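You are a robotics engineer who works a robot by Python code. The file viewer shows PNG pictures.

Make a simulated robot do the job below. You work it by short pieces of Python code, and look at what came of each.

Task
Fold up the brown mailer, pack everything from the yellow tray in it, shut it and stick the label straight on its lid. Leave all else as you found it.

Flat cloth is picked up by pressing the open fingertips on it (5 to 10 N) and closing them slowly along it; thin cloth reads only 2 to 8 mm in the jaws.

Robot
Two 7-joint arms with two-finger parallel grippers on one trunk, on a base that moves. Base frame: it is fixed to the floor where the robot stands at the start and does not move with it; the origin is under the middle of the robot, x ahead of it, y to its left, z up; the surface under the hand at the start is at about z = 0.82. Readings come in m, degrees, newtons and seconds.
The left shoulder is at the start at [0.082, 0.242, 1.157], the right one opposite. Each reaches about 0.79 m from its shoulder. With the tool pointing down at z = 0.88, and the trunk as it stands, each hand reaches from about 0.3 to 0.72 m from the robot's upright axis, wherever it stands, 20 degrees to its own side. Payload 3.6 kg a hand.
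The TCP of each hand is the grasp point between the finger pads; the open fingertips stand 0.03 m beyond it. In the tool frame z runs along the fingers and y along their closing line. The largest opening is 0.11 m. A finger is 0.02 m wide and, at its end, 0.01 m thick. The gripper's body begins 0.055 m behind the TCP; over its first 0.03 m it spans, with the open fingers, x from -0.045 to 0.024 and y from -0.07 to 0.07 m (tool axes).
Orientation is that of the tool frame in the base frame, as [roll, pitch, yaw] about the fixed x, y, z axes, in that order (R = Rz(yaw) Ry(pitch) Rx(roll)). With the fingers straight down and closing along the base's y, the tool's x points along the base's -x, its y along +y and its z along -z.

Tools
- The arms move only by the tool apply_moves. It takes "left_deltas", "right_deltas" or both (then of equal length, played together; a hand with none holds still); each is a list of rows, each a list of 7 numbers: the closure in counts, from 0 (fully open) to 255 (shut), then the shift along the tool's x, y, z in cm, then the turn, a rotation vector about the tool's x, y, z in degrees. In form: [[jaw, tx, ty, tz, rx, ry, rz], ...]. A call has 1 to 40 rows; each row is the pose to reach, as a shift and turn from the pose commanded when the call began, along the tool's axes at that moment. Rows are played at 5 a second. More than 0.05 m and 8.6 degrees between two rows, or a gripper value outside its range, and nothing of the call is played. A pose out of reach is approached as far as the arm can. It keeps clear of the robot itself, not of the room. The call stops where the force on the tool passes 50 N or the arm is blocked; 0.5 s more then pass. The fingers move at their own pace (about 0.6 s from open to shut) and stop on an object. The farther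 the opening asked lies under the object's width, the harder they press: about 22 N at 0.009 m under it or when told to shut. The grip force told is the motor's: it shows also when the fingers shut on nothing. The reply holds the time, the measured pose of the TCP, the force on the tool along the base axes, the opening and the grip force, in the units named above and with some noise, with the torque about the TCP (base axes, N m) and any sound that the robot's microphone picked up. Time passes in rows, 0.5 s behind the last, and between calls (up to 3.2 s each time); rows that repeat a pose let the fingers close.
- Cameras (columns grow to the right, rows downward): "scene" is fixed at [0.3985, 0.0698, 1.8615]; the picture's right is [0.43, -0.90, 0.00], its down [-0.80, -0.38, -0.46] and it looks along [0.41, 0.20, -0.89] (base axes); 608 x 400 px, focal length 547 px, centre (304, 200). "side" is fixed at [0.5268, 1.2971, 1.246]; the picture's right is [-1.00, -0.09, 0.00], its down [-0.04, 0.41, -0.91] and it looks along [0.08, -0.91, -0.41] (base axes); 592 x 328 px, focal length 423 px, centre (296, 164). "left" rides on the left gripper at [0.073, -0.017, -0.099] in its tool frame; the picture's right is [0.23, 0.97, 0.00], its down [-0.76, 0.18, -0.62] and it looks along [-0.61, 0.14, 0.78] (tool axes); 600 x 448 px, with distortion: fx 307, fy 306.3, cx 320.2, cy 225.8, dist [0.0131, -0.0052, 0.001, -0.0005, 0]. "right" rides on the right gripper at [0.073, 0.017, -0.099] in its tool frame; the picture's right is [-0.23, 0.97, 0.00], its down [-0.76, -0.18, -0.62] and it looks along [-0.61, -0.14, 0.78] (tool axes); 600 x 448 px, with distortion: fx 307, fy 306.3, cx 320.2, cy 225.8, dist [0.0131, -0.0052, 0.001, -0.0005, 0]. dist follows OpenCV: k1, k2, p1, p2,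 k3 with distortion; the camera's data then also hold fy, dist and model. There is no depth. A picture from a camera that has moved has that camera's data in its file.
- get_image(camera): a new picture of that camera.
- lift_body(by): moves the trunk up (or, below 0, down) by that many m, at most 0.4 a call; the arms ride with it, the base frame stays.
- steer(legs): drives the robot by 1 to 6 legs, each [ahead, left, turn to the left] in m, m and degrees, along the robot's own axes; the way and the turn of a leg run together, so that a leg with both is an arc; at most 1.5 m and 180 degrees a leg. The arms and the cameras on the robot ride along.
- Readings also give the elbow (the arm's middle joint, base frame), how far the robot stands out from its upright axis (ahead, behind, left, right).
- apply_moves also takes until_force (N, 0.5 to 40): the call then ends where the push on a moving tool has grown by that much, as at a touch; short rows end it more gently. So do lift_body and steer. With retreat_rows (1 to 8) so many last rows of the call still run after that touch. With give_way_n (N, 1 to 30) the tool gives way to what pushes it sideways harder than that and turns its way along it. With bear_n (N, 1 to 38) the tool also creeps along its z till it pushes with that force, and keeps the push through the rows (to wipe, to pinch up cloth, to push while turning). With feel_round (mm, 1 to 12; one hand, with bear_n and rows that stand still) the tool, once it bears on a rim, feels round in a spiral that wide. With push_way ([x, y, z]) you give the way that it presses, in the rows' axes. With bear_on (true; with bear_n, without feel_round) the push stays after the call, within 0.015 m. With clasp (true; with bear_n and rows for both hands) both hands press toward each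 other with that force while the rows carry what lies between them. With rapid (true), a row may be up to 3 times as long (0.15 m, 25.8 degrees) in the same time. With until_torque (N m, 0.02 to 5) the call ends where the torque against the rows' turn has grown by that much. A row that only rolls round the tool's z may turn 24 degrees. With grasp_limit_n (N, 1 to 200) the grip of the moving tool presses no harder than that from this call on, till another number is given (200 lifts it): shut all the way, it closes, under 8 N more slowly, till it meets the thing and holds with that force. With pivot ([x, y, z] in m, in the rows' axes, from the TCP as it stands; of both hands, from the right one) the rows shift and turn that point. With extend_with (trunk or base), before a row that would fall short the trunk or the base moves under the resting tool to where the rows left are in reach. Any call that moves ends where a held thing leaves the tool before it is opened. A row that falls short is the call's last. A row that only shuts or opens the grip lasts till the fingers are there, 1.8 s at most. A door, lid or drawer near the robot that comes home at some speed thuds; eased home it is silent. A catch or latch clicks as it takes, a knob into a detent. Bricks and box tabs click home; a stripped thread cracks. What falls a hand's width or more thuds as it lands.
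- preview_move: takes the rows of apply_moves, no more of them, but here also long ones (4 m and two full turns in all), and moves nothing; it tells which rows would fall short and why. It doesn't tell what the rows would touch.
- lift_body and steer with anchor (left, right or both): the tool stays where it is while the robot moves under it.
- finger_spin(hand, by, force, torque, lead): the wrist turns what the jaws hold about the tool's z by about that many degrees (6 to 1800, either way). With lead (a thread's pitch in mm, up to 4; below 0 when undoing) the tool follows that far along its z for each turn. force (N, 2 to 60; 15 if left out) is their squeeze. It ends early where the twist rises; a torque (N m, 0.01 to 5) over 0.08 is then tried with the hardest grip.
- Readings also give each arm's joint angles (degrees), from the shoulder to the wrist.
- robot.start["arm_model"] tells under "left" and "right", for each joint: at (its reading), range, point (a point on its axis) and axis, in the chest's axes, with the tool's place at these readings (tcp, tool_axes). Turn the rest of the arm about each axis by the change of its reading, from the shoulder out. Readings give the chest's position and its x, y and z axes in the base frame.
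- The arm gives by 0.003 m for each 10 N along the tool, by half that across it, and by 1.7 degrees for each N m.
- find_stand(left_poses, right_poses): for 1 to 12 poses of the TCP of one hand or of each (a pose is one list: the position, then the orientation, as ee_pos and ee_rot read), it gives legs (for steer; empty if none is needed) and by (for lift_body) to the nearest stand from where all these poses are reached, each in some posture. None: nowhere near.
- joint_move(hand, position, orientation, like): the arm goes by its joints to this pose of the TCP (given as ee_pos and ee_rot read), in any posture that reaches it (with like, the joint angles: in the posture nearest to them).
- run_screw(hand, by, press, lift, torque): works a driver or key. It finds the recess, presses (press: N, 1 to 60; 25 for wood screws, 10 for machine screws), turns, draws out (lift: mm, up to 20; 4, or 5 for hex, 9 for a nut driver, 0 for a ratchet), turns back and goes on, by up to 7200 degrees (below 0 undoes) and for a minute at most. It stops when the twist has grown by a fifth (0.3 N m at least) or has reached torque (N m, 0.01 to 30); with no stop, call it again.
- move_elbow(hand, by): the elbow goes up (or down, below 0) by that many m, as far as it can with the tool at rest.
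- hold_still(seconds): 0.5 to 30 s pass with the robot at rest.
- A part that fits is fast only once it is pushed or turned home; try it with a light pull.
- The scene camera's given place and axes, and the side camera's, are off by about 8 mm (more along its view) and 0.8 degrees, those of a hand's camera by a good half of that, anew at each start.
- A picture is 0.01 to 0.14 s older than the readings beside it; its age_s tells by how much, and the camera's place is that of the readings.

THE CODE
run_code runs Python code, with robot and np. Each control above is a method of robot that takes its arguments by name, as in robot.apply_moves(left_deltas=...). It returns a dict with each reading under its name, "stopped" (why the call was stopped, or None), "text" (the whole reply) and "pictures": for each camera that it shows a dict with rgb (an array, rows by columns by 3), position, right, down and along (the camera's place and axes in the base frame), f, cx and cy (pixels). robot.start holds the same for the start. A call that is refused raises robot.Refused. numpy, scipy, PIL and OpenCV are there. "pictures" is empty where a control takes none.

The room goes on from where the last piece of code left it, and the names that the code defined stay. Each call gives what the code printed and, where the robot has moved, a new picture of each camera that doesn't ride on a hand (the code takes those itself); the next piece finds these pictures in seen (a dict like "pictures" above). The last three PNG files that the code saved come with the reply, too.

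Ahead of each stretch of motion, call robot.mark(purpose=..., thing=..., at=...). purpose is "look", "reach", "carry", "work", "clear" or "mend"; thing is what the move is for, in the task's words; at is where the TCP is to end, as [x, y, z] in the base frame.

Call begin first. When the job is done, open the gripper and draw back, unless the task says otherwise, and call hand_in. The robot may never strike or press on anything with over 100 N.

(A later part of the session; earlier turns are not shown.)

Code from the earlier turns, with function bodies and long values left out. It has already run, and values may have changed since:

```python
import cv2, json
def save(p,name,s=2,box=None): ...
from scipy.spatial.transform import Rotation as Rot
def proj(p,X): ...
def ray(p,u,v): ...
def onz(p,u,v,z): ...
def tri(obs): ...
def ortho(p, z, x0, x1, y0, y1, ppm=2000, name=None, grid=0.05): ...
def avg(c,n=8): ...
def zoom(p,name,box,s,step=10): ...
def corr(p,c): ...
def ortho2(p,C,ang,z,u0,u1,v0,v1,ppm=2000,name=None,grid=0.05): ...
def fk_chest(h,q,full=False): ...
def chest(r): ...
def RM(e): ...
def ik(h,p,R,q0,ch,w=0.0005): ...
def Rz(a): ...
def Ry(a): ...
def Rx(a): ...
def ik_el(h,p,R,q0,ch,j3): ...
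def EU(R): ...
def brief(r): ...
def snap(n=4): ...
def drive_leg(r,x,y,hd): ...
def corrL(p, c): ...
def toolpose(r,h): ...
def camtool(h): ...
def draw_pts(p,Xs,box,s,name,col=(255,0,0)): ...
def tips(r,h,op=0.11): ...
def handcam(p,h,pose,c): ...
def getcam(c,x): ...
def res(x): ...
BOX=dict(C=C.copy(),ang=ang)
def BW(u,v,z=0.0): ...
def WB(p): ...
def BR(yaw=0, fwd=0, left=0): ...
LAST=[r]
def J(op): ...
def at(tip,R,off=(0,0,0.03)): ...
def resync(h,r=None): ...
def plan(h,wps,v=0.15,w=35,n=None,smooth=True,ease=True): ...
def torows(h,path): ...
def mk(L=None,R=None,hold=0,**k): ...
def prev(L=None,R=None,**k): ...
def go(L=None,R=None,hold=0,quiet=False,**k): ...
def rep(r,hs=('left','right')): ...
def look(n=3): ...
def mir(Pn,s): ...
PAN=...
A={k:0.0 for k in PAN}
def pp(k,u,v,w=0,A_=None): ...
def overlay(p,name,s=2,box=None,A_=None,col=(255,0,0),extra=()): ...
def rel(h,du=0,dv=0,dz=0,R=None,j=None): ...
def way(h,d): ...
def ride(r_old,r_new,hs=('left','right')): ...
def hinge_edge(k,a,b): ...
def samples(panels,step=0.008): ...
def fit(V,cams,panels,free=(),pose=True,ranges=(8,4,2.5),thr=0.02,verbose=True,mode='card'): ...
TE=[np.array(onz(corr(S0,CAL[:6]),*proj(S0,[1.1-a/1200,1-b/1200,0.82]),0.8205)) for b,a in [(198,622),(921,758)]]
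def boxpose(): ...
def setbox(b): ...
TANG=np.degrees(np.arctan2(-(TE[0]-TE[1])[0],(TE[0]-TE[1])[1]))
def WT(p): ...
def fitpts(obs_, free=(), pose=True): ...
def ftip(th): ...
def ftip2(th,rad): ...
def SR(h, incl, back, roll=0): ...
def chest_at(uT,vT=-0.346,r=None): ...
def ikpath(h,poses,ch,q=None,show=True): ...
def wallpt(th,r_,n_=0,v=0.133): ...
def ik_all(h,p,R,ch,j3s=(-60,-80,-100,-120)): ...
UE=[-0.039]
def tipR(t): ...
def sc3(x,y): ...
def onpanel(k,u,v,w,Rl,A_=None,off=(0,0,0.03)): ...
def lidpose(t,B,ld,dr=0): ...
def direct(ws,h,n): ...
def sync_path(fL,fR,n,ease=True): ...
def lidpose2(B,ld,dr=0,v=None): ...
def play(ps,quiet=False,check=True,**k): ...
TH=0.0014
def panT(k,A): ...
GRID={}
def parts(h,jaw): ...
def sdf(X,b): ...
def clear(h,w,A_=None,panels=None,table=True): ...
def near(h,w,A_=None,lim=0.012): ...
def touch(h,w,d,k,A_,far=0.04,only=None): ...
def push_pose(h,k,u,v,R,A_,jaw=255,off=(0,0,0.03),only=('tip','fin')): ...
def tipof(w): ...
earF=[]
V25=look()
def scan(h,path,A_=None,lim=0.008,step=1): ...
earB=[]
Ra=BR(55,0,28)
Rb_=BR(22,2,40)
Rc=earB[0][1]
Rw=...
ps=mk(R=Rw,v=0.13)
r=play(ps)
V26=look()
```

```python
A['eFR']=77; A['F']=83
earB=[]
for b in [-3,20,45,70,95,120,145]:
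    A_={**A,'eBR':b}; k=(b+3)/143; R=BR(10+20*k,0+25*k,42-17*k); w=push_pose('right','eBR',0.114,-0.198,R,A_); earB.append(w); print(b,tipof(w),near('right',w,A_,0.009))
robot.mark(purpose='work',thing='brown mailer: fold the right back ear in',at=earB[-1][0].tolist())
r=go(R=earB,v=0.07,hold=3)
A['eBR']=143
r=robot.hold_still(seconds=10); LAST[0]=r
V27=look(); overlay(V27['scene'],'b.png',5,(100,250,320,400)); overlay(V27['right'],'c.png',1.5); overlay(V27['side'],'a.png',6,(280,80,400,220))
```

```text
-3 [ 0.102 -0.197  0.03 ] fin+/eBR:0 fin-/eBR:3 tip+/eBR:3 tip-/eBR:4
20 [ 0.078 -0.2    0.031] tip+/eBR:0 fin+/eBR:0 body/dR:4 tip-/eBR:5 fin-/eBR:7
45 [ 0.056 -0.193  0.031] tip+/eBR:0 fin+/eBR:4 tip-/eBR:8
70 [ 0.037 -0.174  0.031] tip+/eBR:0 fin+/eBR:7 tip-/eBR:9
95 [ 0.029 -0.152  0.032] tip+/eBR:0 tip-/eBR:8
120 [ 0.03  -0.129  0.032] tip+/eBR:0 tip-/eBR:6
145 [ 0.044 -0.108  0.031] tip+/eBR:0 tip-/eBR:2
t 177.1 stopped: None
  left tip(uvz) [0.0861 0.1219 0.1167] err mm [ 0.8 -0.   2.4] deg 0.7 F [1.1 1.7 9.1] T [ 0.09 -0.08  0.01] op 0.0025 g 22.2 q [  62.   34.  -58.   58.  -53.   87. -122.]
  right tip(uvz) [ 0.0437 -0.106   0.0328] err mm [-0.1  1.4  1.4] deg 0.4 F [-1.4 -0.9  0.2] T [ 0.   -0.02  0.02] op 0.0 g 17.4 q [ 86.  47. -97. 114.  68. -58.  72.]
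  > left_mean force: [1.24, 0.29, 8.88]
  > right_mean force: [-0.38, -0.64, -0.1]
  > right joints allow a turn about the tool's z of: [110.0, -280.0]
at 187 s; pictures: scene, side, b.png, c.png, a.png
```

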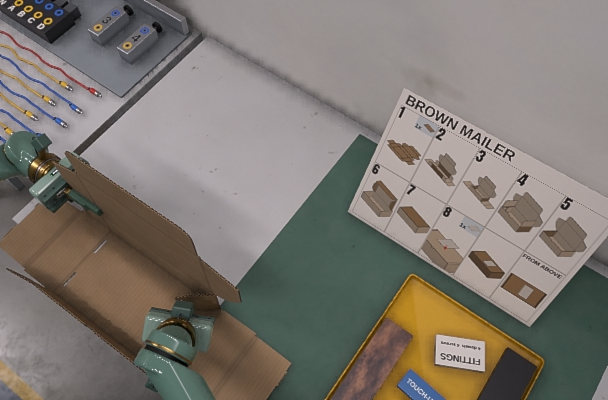

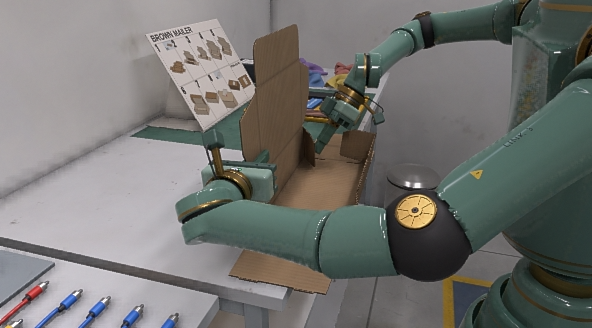

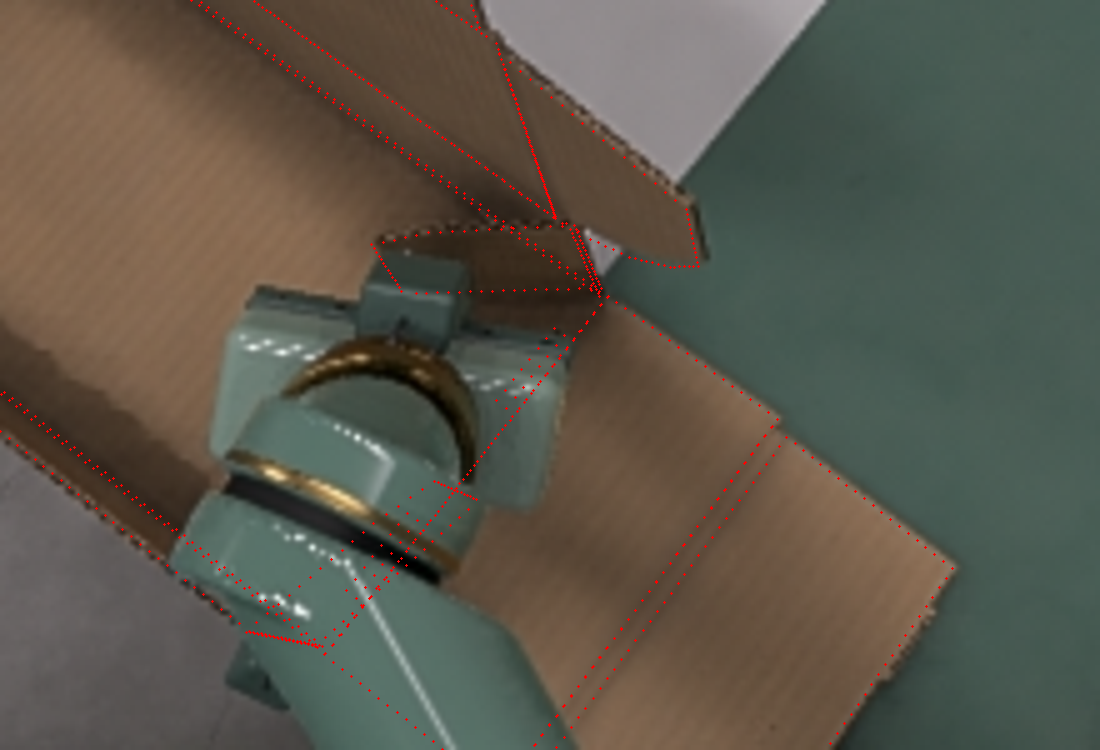

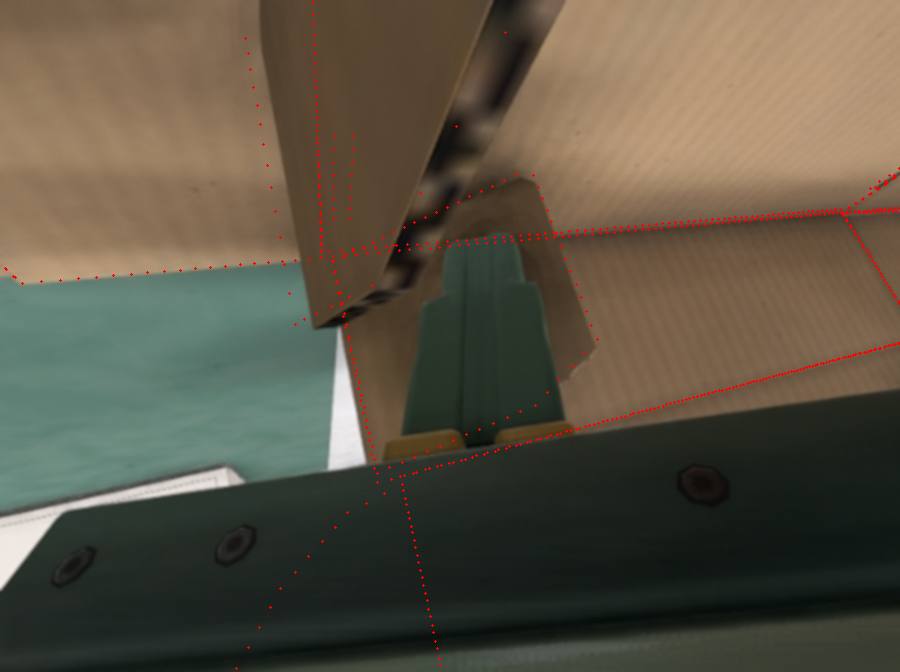

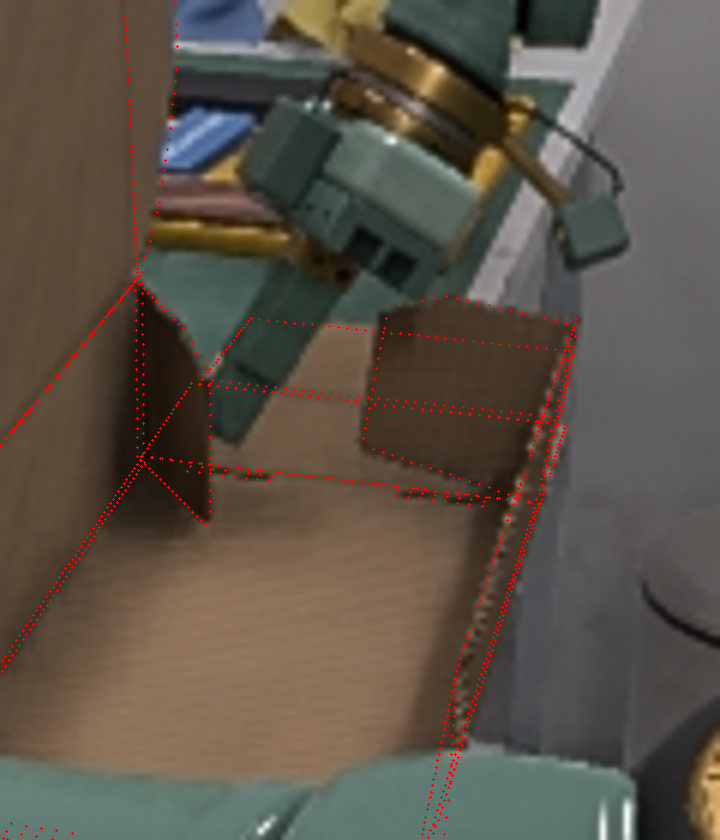

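```python
fit(V27,['scene','side','right'],['oL','iL','oR','iR','sL','sR'],ranges=(3,2))
def up(w,dz): return (w[0]+[0,0,dz],w[1],w[2])
RH=BR(90,0,10); jh=J(0.055); Rm=BR(60,8,18)
Rw=[up(earB[-2],0.008),up(earB[-3],0.022),(at(BW(0.028,-0.168,0.075),Rm),Rm,255),(at(BW(0.02,-0.145,0.102),Rm),Rm,255),(at(BW(0.014,-0.07,0.095),RH),RH,J(0.04)),(at(BW(0.014,-0.05,0.05),RH),RH,jh),(at(BW(0.014,-0.05,0.004),RH),RH,jh)]
A['eBR']=82
ps=mk(R=Rw,v=0.13); scan('right',ps['right'][3:])
robot.mark(purpose='reach',thing='brown mailer: hold its floor down',at=Rw[-1][0].tolist())
r=play(ps)
r=go(R=[rel('right')],n=5,bear_n=20,bear_on=True,push_way=way('right',(0,0,-1)))
V28=look(); overlay(V28['scene'],'b.png',5,(100,250,320,400)); overlay(V28['side'],'a.png',6,(280,80,400,220))
```

```text
fit [0.5437 0.4977] -10.26 {} n 108 inl 94
  row 0 [ 0.027 -0.156  0.058] tip+/eBR:-7 tip-/eBR:-0
  row 1 [ 0.027 -0.159  0.061] tip+/eBR:-4 tip-/eBR:2
  row 2 [ 0.028 -0.161  0.063] tip+/eBR:-3 tip-/eBR:4
  row 3 [ 0.028 -0.164  0.064] tip+/eBR:-2 tip-/eBR:5
  row 4 [ 0.028 -0.166  0.067] tip+/eBR:-1 tip-/eBR:6
  row 5 [ 0.028 -0.167  0.071] tip+/eBR:0 tip-/eBR:7
  row 6 [ 0.027 -0.166  0.079] tip+/eBR:7 tip-/eBR:8
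  row 17 [ 0.014 -0.05   0.004] tip-/base:2 tip+/base:2 tip+/table:5 tip-/table:5
t 191.9 stopped: None
  left tip(uvz) [0.0875 0.1211 0.1167] err mm [ 0.9 -0.   2.4] deg 0.6 F [ 0.6 -0.3  9.5] T [-0.18 -0.12  0.07] op 0.0025 g 22.2 q [  62.   34.  -58.   58.  -53.   87. -123.]
  right tip(uvz) [ 0.0131 -0.0475  0.006 ] err mm [-0.9  2.4  2. ] deg 0.2 F [ 0.1  0.  -0.7] T [ 0.   -0.02 -0.01] op 0.0544 g 0.1 q [ 91.  25. -98.  92. 108. -82.   2.]
  > right joints allow a turn about the tool's z of: [200.0, -180.0]
t 193.1 stopped: None
  left tip(uvz) [0.0855 0.1222 0.1177] err mm [-1.1  1.1  3.4] deg 0.8 F [ 2.5 -0.   8.3] T [ 0.06 -0.16  0.03] op 0.0025 g 22.0 q [  62.   34.  -58.   58.  -53.   87. -123.]
  right tip(uvz) [ 0.0133 -0.0491  0.002 ] err mm [-0.3 -1.   6. ] deg 0.0 F [-1.8 -2.9 20. ] T [-0.17  0.21  0.04] op 0.0549 g 0.3 q [ 90.  24. -98.  91. 108. -81.   1.]
  > left_mean force: [2.03, 0.01, 8.35]
  > right_mean force: [-1.46, -1.78, 13.93]
  > right_still pressing with: 20
  > right joints allow a turn about the tool's z of: [200.0, -180.0]
at 193 s; pictures: scene, side, b.png, a.png
```

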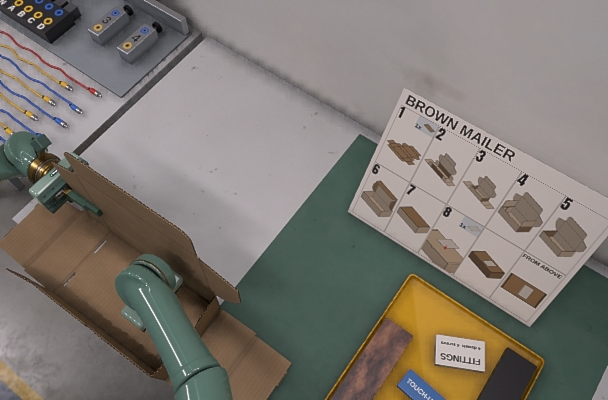

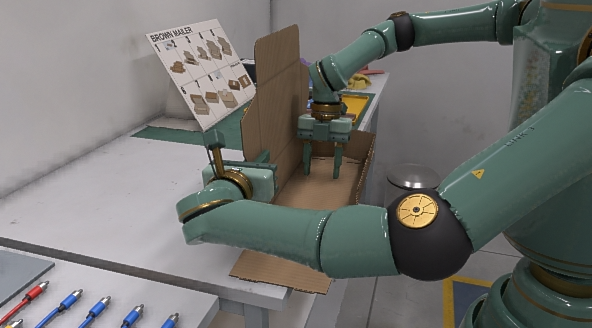

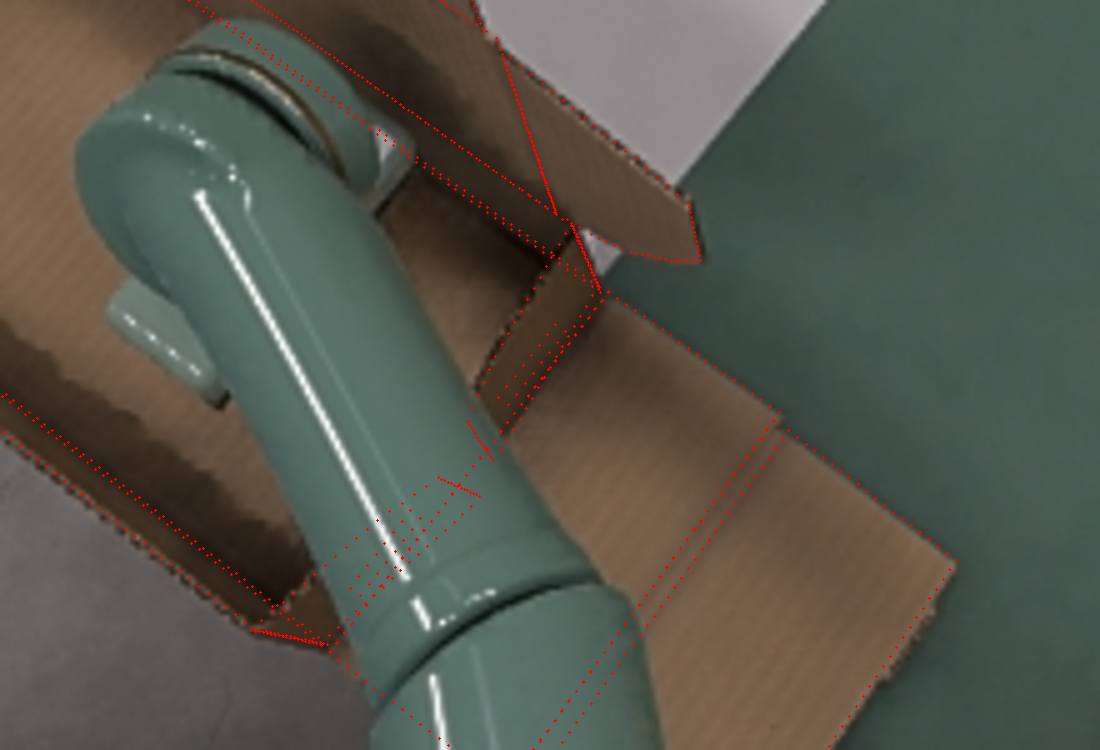

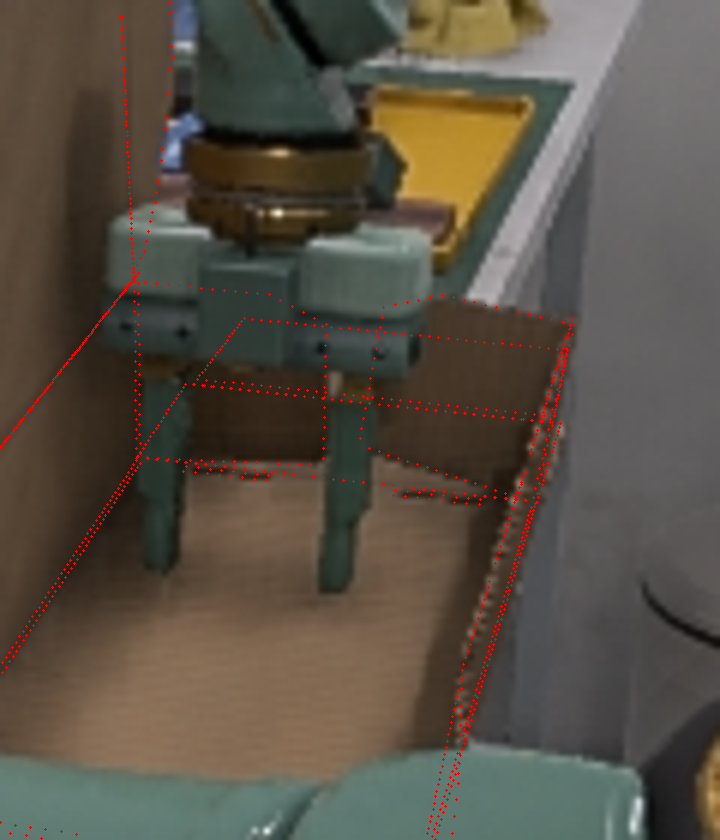

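```python
A['eBR']=83
Rq=BR(70,0,-68)
Lw=[rel('left',j=J(0.03),dz=0.003),rel('left',dv=0.06,dz=0.003,j=J(0.03)),(at(BW(0.095,0.245,0.085),Rq),Rq,J(0.015))]
ps=mk(Lw,v=0.12); scan('left',ps['left'])
robot.mark(purpose='clear',thing='brown mailer: lid',at=Lw[-1][0].tolist())
r=go([Lw[0]],n=1,quiet=True)
r=go(Lw[1:],v=0.12)
V29=look(); 
fit(V29,['scene','side'],['lid','tuck','dL','dR'],free=['B','lid'],pose=False,ranges=(8,4,2))
overlay(V29['scene'],'b.png',3,(0,80,340,400)); overlay(V29['side'],'a.png',3,(100,0,420,328)); overlay(V29['left'],'c.png',1.5)
```

```text
row 0 [0.087 0.121 0.117] box/eBL:-0 body/dL:1 tip+/lid:8 tip+/dL:8 fin+/dL:8 car+/dL:8
  row 1 [0.087 0.126 0.117] box/eBL:2 body/dL:5
t 196.8 stopped: None
  left tip(uvz) [0.0957 0.2449 0.0844] err mm [ 0.8 -0.  -0.6] deg 0.3 F [ 0.3 -0.4 -0.4] T [-0.01  0.01  0.03] op 0.0145 g 0.1 q [  72.   41.  -65.   47.  -72.  102. -150.]
  right tip(uvz) [ 0.0133 -0.049   0.002 ] err mm [-0.3 -0.9  6. ] deg 0.0 F [-2.7 -3.  19.7] T [-0.21  0.21  0.01] op 0.0549 g 0.7 q [ 91.  24. -98.  91. 108. -81.   1.]
  > right_still pressing with: 20
  > left joints allow a turn about the tool's z of: [20.0, -330.0]
fit [0.5437 0.4977] -10.26 {'B': np.float64(77.3), 'lid': np.float64(13.7)} n 19 inl 17
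at 197 s; pictures: scene, side, b.png, a.png, c.png
```

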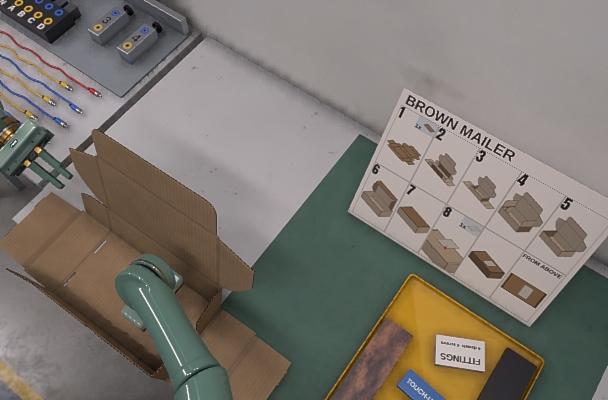

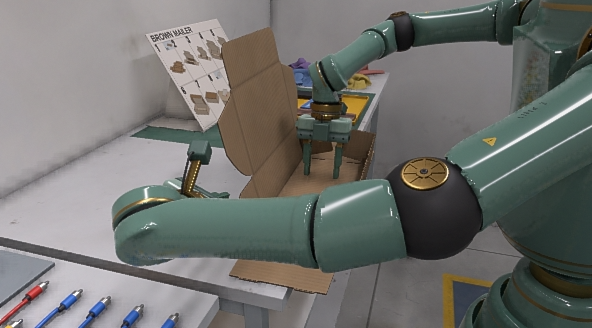

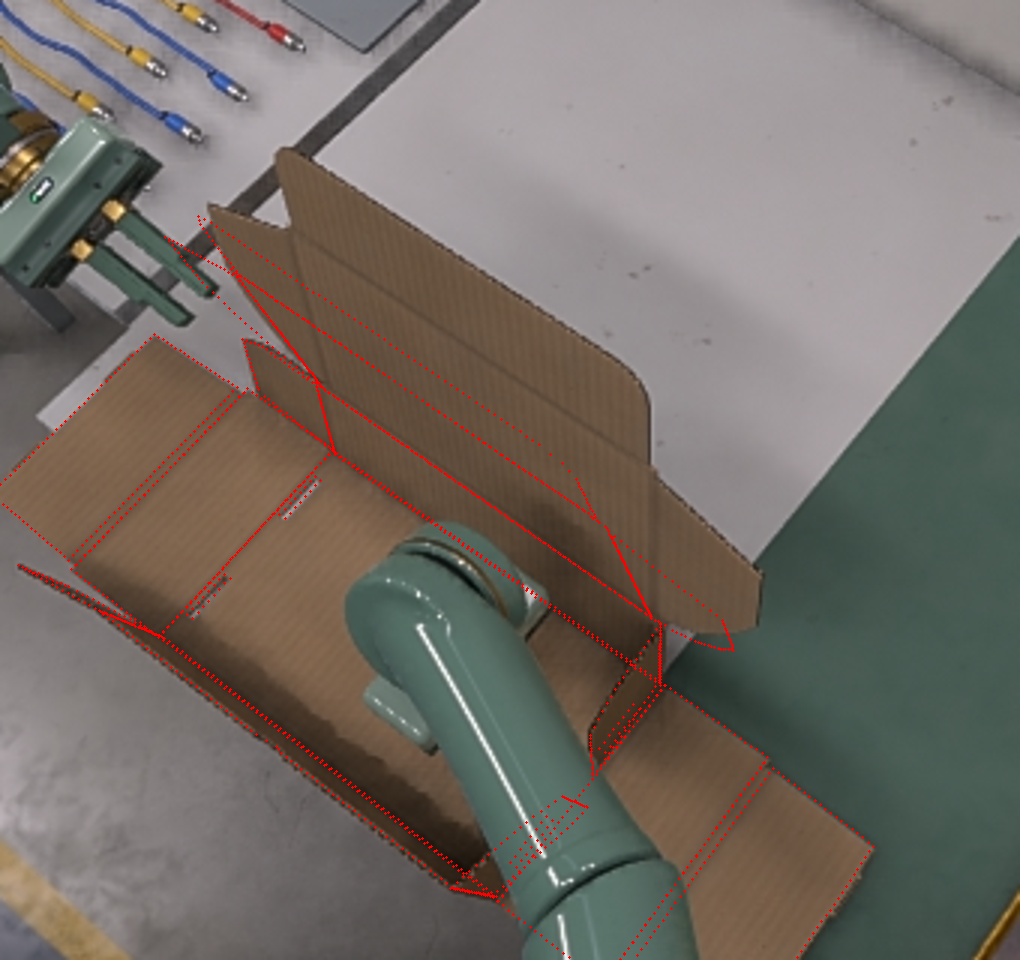

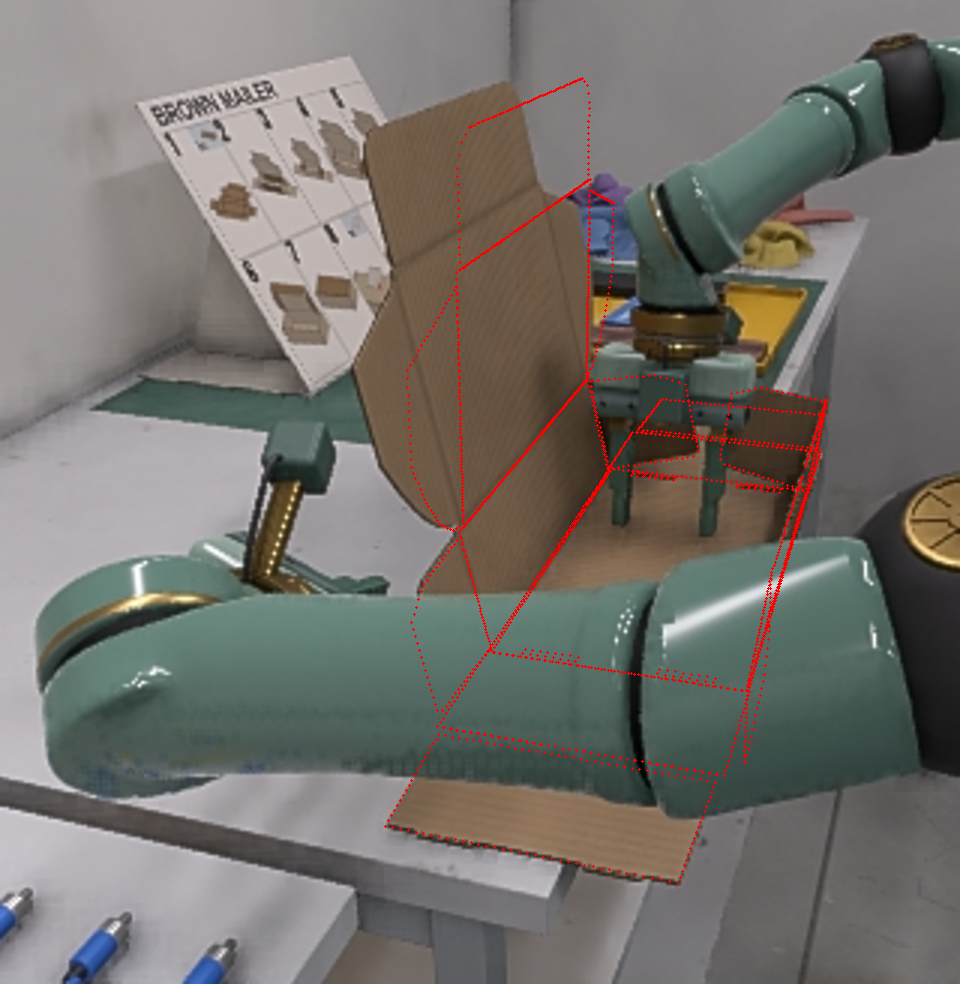

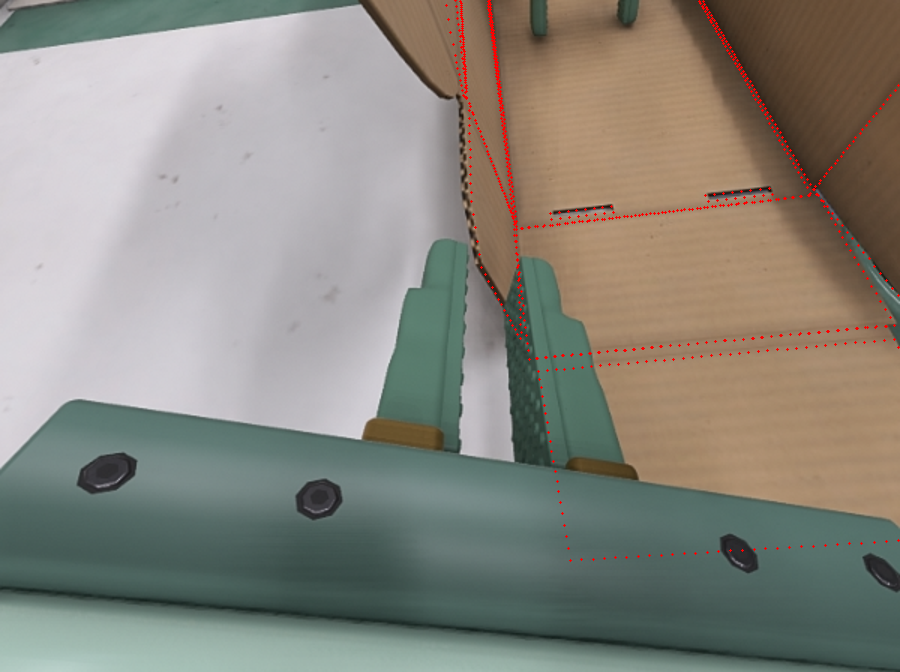

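```python
A.update(B=77,lid=-2); fit(V29,['scene','side'],['lid','tuck','dL','dR'],free=['B','lid'],pose=False,ranges=(4,2)); A['B']=77; A['lid']=-2
ch=chest(LAST[0])
earBL=[]
for b in [-3,20,45,70,95,120,145]:
    A_={**A,'eBL':b,'B':77+6*np.cos(np.radians(b))*(b>0)}; k=(b+3)/143; R=BR(55-20*k,0+20*k,-(52-27*k)); w=push_pose('left','eBL',0.114,0.198,R,A_); earBL.append(w); print(b,tipof(w),near('left',w,A_,0.009))
earFL=[]
for b in [-8,15,40,65,90,115,145]:
    A_={**A,'eFL':b,'eBL':83}; R=BR(15,-8*max(b-60,0)/80,-25); w=push_pose('left','eFL',-0.120,0.197,R,A_); earFL.append(w); print(b,tipof(w),near('left',w,A_,0.009))
_=ikpath('left',earBL+earFL,ch)
```

```text
fit [0.5437 0.4977] -10.26 {'B': np.float64(76.7), 'lid': np.float64(-0.3)} n 181 inl 105
-3 [0.117 0.197 0.023] fin+/eBL:0 tip+/eBL:6
20 [0.082 0.2   0.031] tip+/eBL:0 fin+/eBL:2 tip-/eBL:6 fin-/eBL:8
45 [0.058 0.191 0.035] tip+/eBL:0 tip-/eBL:2 fin+/eBL:8
70 [0.043 0.174 0.039] tip-/eBL:0 tip+/eBL:2
95 [0.037 0.153 0.042] tip-/eBL:0 tip+/eBL:6
120 [0.042 0.128 0.043] tip-/eBL:0 tip+/eBL:7
145 [0.055 0.107 0.041] tip-/eBL:0 tip+/eBL:6
-8 [-0.115  0.193  0.033] fin-/eFL:0 fin+/eFL:3 tip-/eFL:4 tip+/eFL:6
15 [-0.092  0.2    0.036] fin-/eFL:0 tip-/eFL:4 fin+/eFL:8
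40 [-0.065  0.194  0.039] fin-/eFL:0 tip-/eFL:0 tip+/eFL:8
65 [-0.045  0.179  0.041] tip-/eFL:0 fin-/eFL:5
90 [-0.035  0.157  0.043] tip-/eFL:0 fin-/eFL:7 tip+/eFL:9
115 [-0.034  0.136  0.043] tip-/eFL:0 tip+/eFL:7
145 [-0.047  0.109  0.041] tip-/eFL:0 tip+/eFL:3
[  73.   34.  -70.   49.  -82.   88. -152.] 0.0 el [-0.16  0.4   0.22]
[  69.   45.  -68.   72.  -85.   77. -139.] 0.0 el [-0.2   0.45  0.22]
[  68.   51.  -68.   87.  -92.   69. -127.] 0.0 el [-0.22  0.47  0.23]
[  68.   53.  -70.   98. -102.   64. -116.] 0.0 el [-0.23  0.48  0.23]
[  70.   52.  -72.  105. -115.   64. -106.] 0.0 el [-0.22  0.47  0.24]
[  73.   47.  -75.  107. -127.   67.  -99.] 0.0 el [-0.2   0.46  0.24]
[  76.   42.  -79.  107. -137.   70.  -96.] 0.0 el [-0.18  0.43  0.24]
[  73.   67.  -81.  128. -115.   74. -129.] 0.0 el [-0.28  0.52  0.27]
[  75.   65.  -81.  123. -112.   75. -133.] 0.0 el [-0.27  0.52  0.27]
[  77.   61.  -81.  117. -111.   77. -136.] 0.0 el [-0.25  0.51  0.27]
[  78.   57.  -81.  113. -111.   79. -136.] 0.0 el [-0.23  0.49  0.27]
[  80.   51.  -81.  108. -110.   81. -137.] 0.0 el [-0.21  0.47  0.26]
[  80.   47.  -82.  106. -109.   83. -136.] 0.0 el [-0.19  0.46  0.26]
[  80.   43.  -82.  105. -109.   84. -134.] 0.0 el [-0.18  0.44  0.26]
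at 197 s; pictures: none, as the robot has not moved
```

```python
R0_=earBL[0][1]
Lw=[(at(BW(0.124,0.238,0.045),R0_),R0_,255),(at(BW(0.122,0.205,0.026),R0_),R0_,255)]
ps=mk(Lw,v=0.12); scan('left',ps['left'])
robot.mark(purpose='reach',thing='brown mailer: left back ear',at=Lw[-1][0].tolist())
r=play(ps,quiet=True)
robot.mark(purpose='work',thing='brown mailer: fold the left back ear in',at=earBL[-1][0].tolist())
r=go(earBL,v=0.07,hold=2)
r=robot.hold_still(seconds=10); LAST[0]=r
A['eBL']=145
V30=look(); overlay(V30['scene'],'b.png',4,(0,130,260,400)); overlay(V30['left'],'c.png',1.5)
```

```text
row 5 [0.122 0.205 0.026] fin+/eBL:8
t 201.8 stopped: None
  left tip(uvz) [0.0549 0.1078 0.0396] err mm [-0.2  0.6 -1.4] deg 0.3 F [-0.1  1.1  0.1] T [-0.02 -0.   -0.02] op 0.0004 g 17.8 q [  80.   42.  -84.  106. -134.   67.  -93.]
  right tip(uvz) [ 0.0134 -0.049   0.002 ] err mm [-0.2 -0.8  6. ] deg 0.0 F [-1.4 -2.9 20.9] T [-0.18  0.21  0.05] op 0.0549 g 0.1 q [ 91.  24. -98.  91. 108. -82.   1.]
  > left_mean force: [-0.22, 0.89, 0.63]
  > right_mean force: [-2.68, -2.11, 20.42]
  > right_still pressing with: 20
  > left joints allow a turn about the tool's z of: [120.0, -290.0]
at 212 s; pictures: scene, side, b.png, c.png
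```

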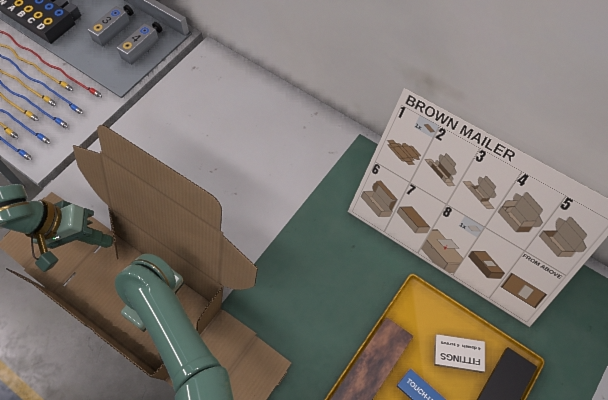

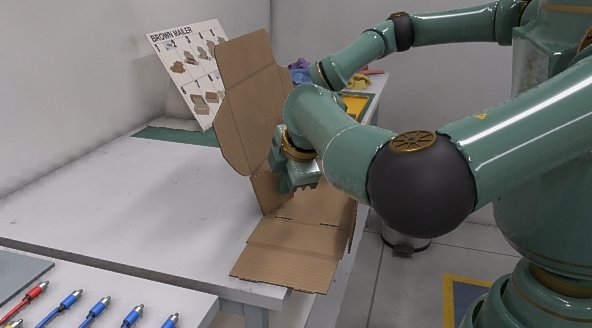

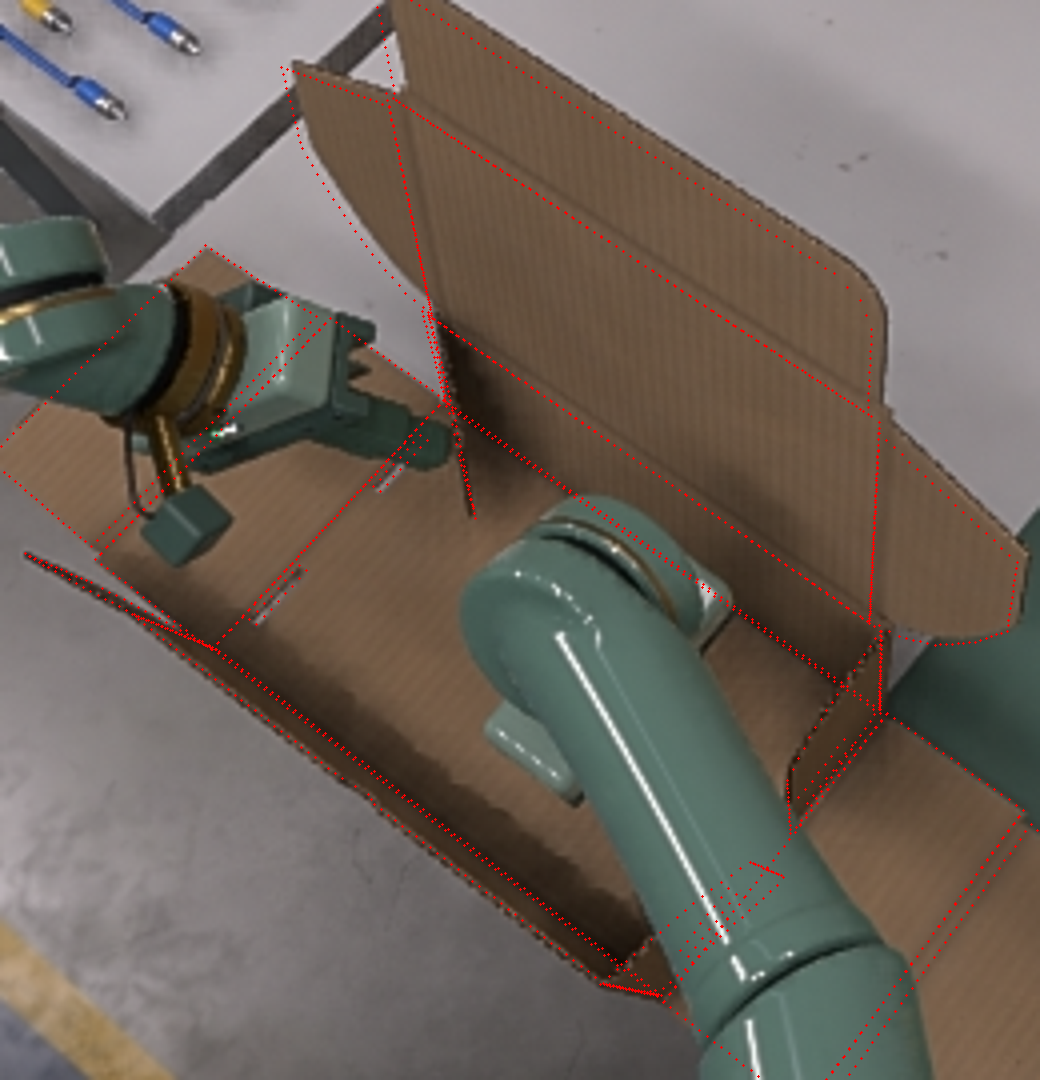

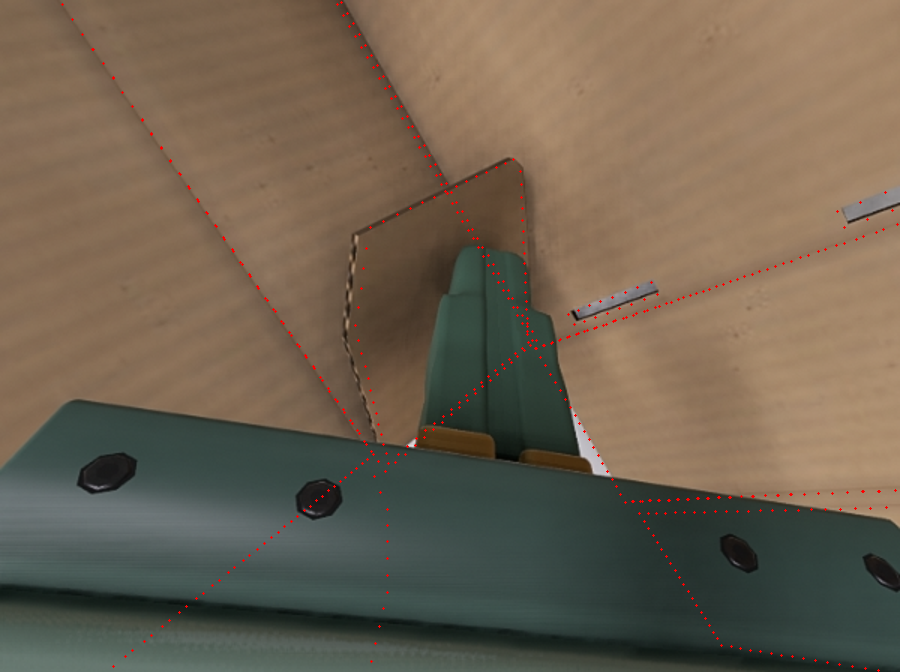

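```python
Rf=earFL[0][1]; Rm=BR(28,8,-28)
Lw=[earBL[-2],earBL[-3],(at(BW(0.028,0.185,0.042),Rm),Rm,255),(at(BW(-0.05,0.24,0.04),Rf),Rf,255),(at(BW(-0.112,0.242,0.035),Rf),Rf,255),(at(BW(-0.123,0.205,0.033),Rf),Rf,255)]
A['eBL']=85; A['B']=75
ps=mk(Lw,v=0.13); scan('left',ps['left'][3:])
robot.mark(purpose='reach',thing='brown mailer: left front ear',at=Lw[-1][0].tolist())
r=play(ps,quiet=True)
robot.mark(purpose='work',thing='brown mailer: fold the left front ear in',at=earFL[-1][0].tolist())
r=go(earFL,v=0.07,hold=2)
r=robot.hold_still(seconds=10); LAST[0]=r
A['eFL']=143
V31=look(); overlay(V31['scene'],'b.png',4,(0,130,260,400)); overlay(V31['left'],'c.png',1.5)
```

```text
row 0 [0.033 0.167 0.042] tip-/eBL:3
  row 10 [-0.123  0.205  0.033] fin-/eFL:7
t 218.4 stopped: None
  left tip(uvz) [-0.0469  0.1097  0.039 ] err mm [ 0.4  0.4 -2. ] deg 0.4 F [1.2 0.6 0.5] T [ 0.02  0.01 -0.04] op 0.0004 g 17.0 q [  83.   44.  -86.  106. -107.   82. -133.]
  right tip(uvz) [ 0.0135 -0.0488  0.002 ] err mm [-0.1 -0.7  6. ] deg 0.0 F [-1.7 -2.8 19.9] T [-0.14  0.19  0.03] op 0.0549 g 0.8 q [ 91.  24. -98.  91. 108. -82.   1.]
  > left_mean force: [0.35, 0.25, 1.02]
  > right_mean force: [-2.22, -2.4, 19.95]
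  > right_still pressing with: 20
  > left joints allow a turn about the tool's z of: [40.0, -340.0]
at 228 s; pictures: scene, side, b.png, c.png
```

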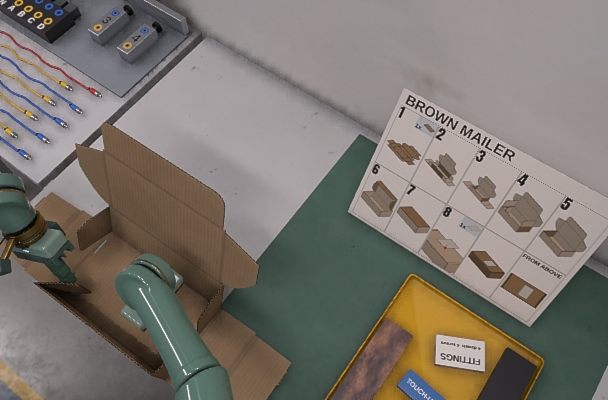

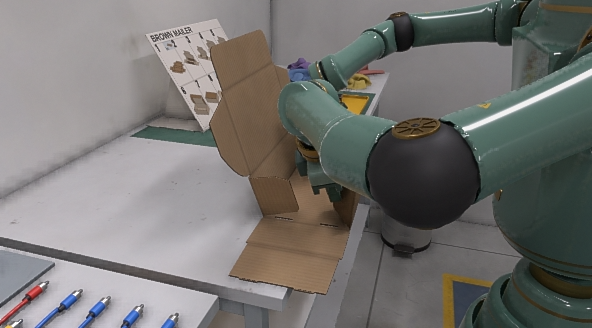

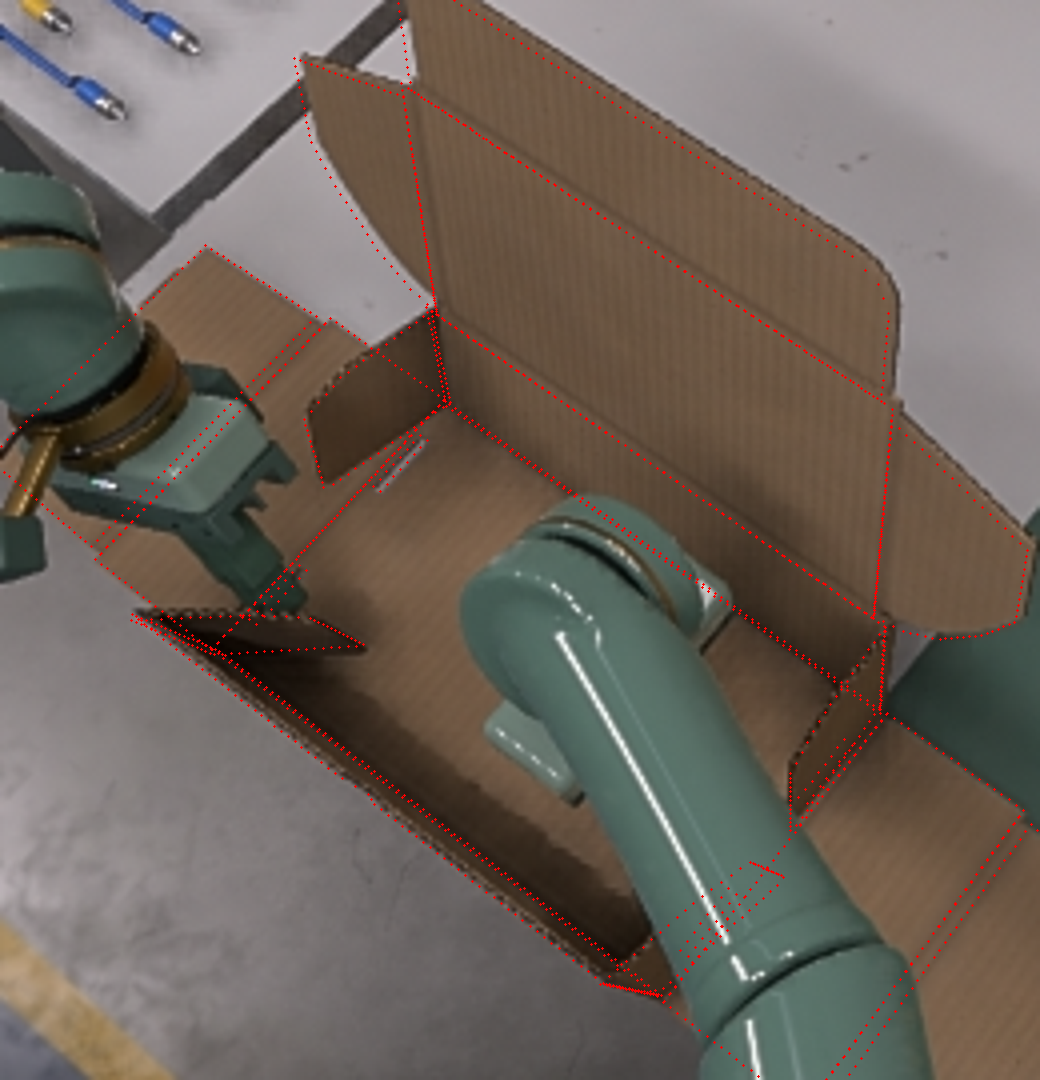

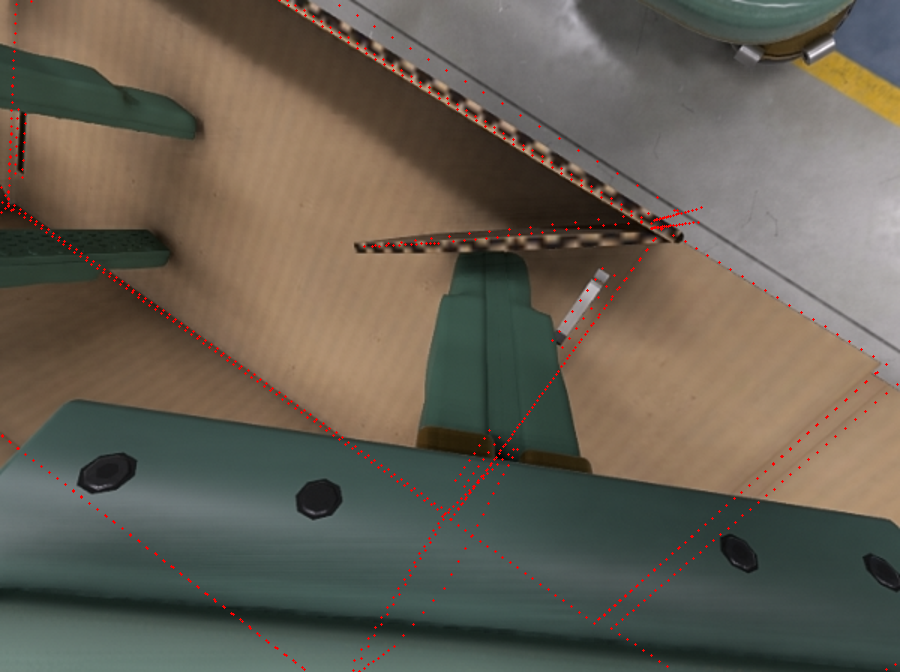

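```python
A.update(B=74,F=85,eFL=84,eBL=85)
def side_pose(h,o,s_,i,u,vf,lean,op,yaw=0,fwd=0,extra=None):
    s=1 if h=='left' else -1; n='L' if s>0 else 'R'
    A_={**A,'o'+n:o,'s'+n:s_,'i'+n:i,**(extra or {})}; R=BR(yaw,fwd,-s*lean); jaw=J(op)
    w=push_pose(h,'i'+n,u,s*vf,R,A_,jaw,off=(0,-s*(op/2+0.005),0.03))
    return w,A_
S1=[side_pose('left',*x) for x in [(0,0,0,-0.058,0.305,42,0),(15,2,2,-0.058,0.303,42,0),(30,4,4,-0.056,0.300,41,0),(45,6,6,-0.045,0.297,38,0),(60,7,7,-0.03,0.295,33,0.0),(75,8,8,-0.015,0.295,26,0.02),(90,9,9,-0.005,0.295,18,0.04)]]
S2=[side_pose('left',*x) for x in [(90,20,20,-0.005,0.295,11,0.055),(90,32,32,-0.005,0.295,5,0.068),(90,45,45,-0.005,0.295,0,0.068)]]
for w,A_ in S1+S2: print(tipof(w),near('left',w,A_,0.009))
Rs=S1[0][0][1]; w0=S1[0][0]; Rm=BR(8,0,-34)
Lw=[earFL[-2],earFL[-3],(at(BW(-0.042,0.19,0.042),Rm),Rm,255),(at(BW(-0.058,0.30,0.025),Rs),Rs,255),(w0[0]+Rz(BOX['ang'])@[0,0.04,0.012],Rs,255),(w0[0]+Rz(BOX['ang'])@[0,0.03,-0.012],Rs,255),(w0[0]+Rz(BOX['ang'])@[0,0.003,-0.007],Rs,255)]
ps=mk(Lw,v=0.13); scan('left',ps['left'][3:])
_=ikpath('left',Lw[2:]+[w for w,_ in S1+S2],chest(LAST[0]))
```

```text
[-0.058  0.309 -0.035] fin-/iL:-3 tip-/iL:3
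[-0.058  0.306  0.024] tip-/iL:0 fin-/iL:6
[-0.056  0.285  0.07 ] tip-/iL:0 fin-/iL:8
[-0.045  0.253  0.105] tip-/iL:0 fin-/iL:7
[-0.03   0.218  0.127] tip-/iL:0 fin-/iL:8
[-0.015  0.189  0.136] tip-/iL:0
[-0.005  0.159  0.137] tip-/iL:0
[-0.005  0.145  0.129] tip-/iL:0
[-0.005  0.134  0.112] tip-/iL:0
[-0.005  0.126  0.088] tip-/iL:-0
  row 10 [-0.058  0.331 -0.046] box/table:6
  row 11 [-0.058  0.312 -0.042] fin-/iL:4
[  76.   62.  -81.  110.  -98.   69. -152.] 0.0 el [-0.25  0.51  0.27]
[  61.   76.  -70.  109.  -90.   65. -171.] 3.87 el [-0.33  0.54  0.28]
[  66.   78.  -82.  105.  -90.   57. -171.] 6.22 el [-0.33  0.54  0.28]
[  65.   75.  -85.  103.  -90.   54. -171.] 5.99 el [-0.32  0.54  0.27]
[  63.   73.  -82.  104.  -90.   55. -171.] 4.89 el [-0.32  0.53  0.27]
[  63.   74.  -81.  105.  -90.   56. -171.] 4.72 el [-0.32  0.54  0.27]
[  62.   77.  -70.  109.  -90.   65. -171.] 4.11 el [-0.33  0.54  0.28]
[  63.   76.  -64.  111.  -90.   73. -171.] 2.71 el [-0.33  0.54  0.28]
[  75.   72.  -70.  110.  -90.   80. -171.] 0.69 el [-0.3   0.53  0.29]
[  82.   64.  -72.  110.  -97.   86. -165.] 0.0 el [-0.26  0.51  0.29]
[  89.   56.  -75.  108. -105.   92. -158.] 0.0 el [-0.22  0.49  0.3 ]
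[  94.   47.  -80.  106. -113.   98. -152.] 0.0 el [-0.18  0.45  0.31]
[  97.   41.  -84.  105. -118.  102. -148.] 0.0 el [-0.16  0.43  0.32]
[  99.   36.  -88.  104. -122.  104. -146.] 0.0 el [-0.14  0.41  0.33]
[  98.   32.  -92.  102. -125.  106. -144.] 0.0 el [-0.13  0.38  0.32]
at 228 s; pictures: none, as the robot has not moved
```

```python
S1=[side_pose('left',*x) for x in [(0,0,0,-0.058,0.317,42,0,45),(15,2,2,-0.058,0.310,42,0,45),(30,4,4,-0.056,0.303,41,0,42),(45,6,6,-0.045,0.298,38,0,36),(60,7,7,-0.03,0.295,33,0.0,26),(75,8,8,-0.015,0.295,26,0.02,14),(90,9,9,-0.005,0.295,18,0.04,5)]]
for w,A_ in S1: print(tipof(w),near('left',w,A_,0.012))
Rs=S1[0][0][1]; w0=S1[0][0]; Rm=BR(25,0,-32)
Lw=[earFL[-2],earFL[-3],(at(BW(-0.042,0.19,0.042),Rm),Rm,255),(at(BW(-0.058,0.31,0.028),Rs),Rs,255),(w0[0]+Rz(BOX['ang'])@[0,0.034,0.016],Rs,255),(w0[0]+Rz(BOX['ang'])@[0,0.022,-0.002],Rs,255),(w0[0]+Rz(BOX['ang'])@[0,0.003,-0.004],Rs,255)]
ps=mk(Lw,v=0.13,w=30); scan('left',ps['left'][3:])
_=ikpath('left',Lw[2:]+[w for w,_ in S1+S2],chest(LAST[0]))
print(robot.preview_move(left_deltas=torows('left',ps['left']))['text'])
```

```text
[-0.062  0.32  -0.024] tip-/iL:0 tip+/iL:7
[-0.062  0.312  0.026] tip-/iL:0 tip+/iL:7 fin-/iL:12
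[-0.059  0.289  0.07 ] tip-/iL:0 tip+/iL:8 fin-/iL:10
[-0.048  0.256  0.105] tip-/iL:0 tip+/iL:7 fin-/iL:9
[-0.032  0.221  0.127] tip-/iL:0 fin-/iL:9 tip+/iL:9
[-0.019  0.191  0.136] tip-/iL:0 fin-/iL:12
[-0.007  0.159  0.137] tip-/iL:0
  row 11 [-0.062  0.323 -0.028] tip-/iL:5
[  77.   61.  -81.  111. -100.   71. -133.] 0.0 el [-0.25  0.5   0.27]
[  69.   75.  -79.   98.  -77.   73. -150.] 0.0 el [-0.32  0.54  0.28]
[  65.   75.  -80.   89.  -73.   75. -162.] 0.0 el [-0.32  0.54  0.27]
[  63.   73.  -80.   89.  -73.   71. -161.] 0.0 el [-0.32  0.53  0.27]
[  63.   72.  -80.   91.  -74.   69. -157.] 0.0 el [-0.31  0.53  0.26]
[  64.   73.  -80.   92.  -74.   68. -156.] 0.0 el [-0.31  0.53  0.26]
[  68.   76.  -78.   99.  -76.   72. -150.] 0.0 el [-0.32  0.54  0.28]
[  73.   76.  -76.  105.  -80.   75. -144.] 0.0 el [-0.32  0.54  0.29]
[  79.   73.  -75.  109.  -87.   79. -139.] 0.0 el [-0.3   0.53  0.3 ]
[  86.   65.  -76.  110.  -95.   84. -139.] 0.0 el [-0.26  0.52  0.3 ]
[  92.   57.  -80.  109. -102.   89. -143.] 0.0 el [-0.22  0.49  0.31]
[  98.   48.  -85.  107. -109.   94. -145.] 0.0 el [-0.18  0.46  0.33]
[ 101.   42.  -89.  105. -114.   98. -147.] 0.0 el [-0.16  0.43  0.34]
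[ 102.   36.  -93.  104. -118.  100. -144.] 0.0 el [-0.14  0.41  0.34]
[ 102.   31.  -96.  102. -121.  102. -142.] 0.0 el [-0.13  0.38  0.34]
every row is in reach
at 228 s; pictures: scene, side
```

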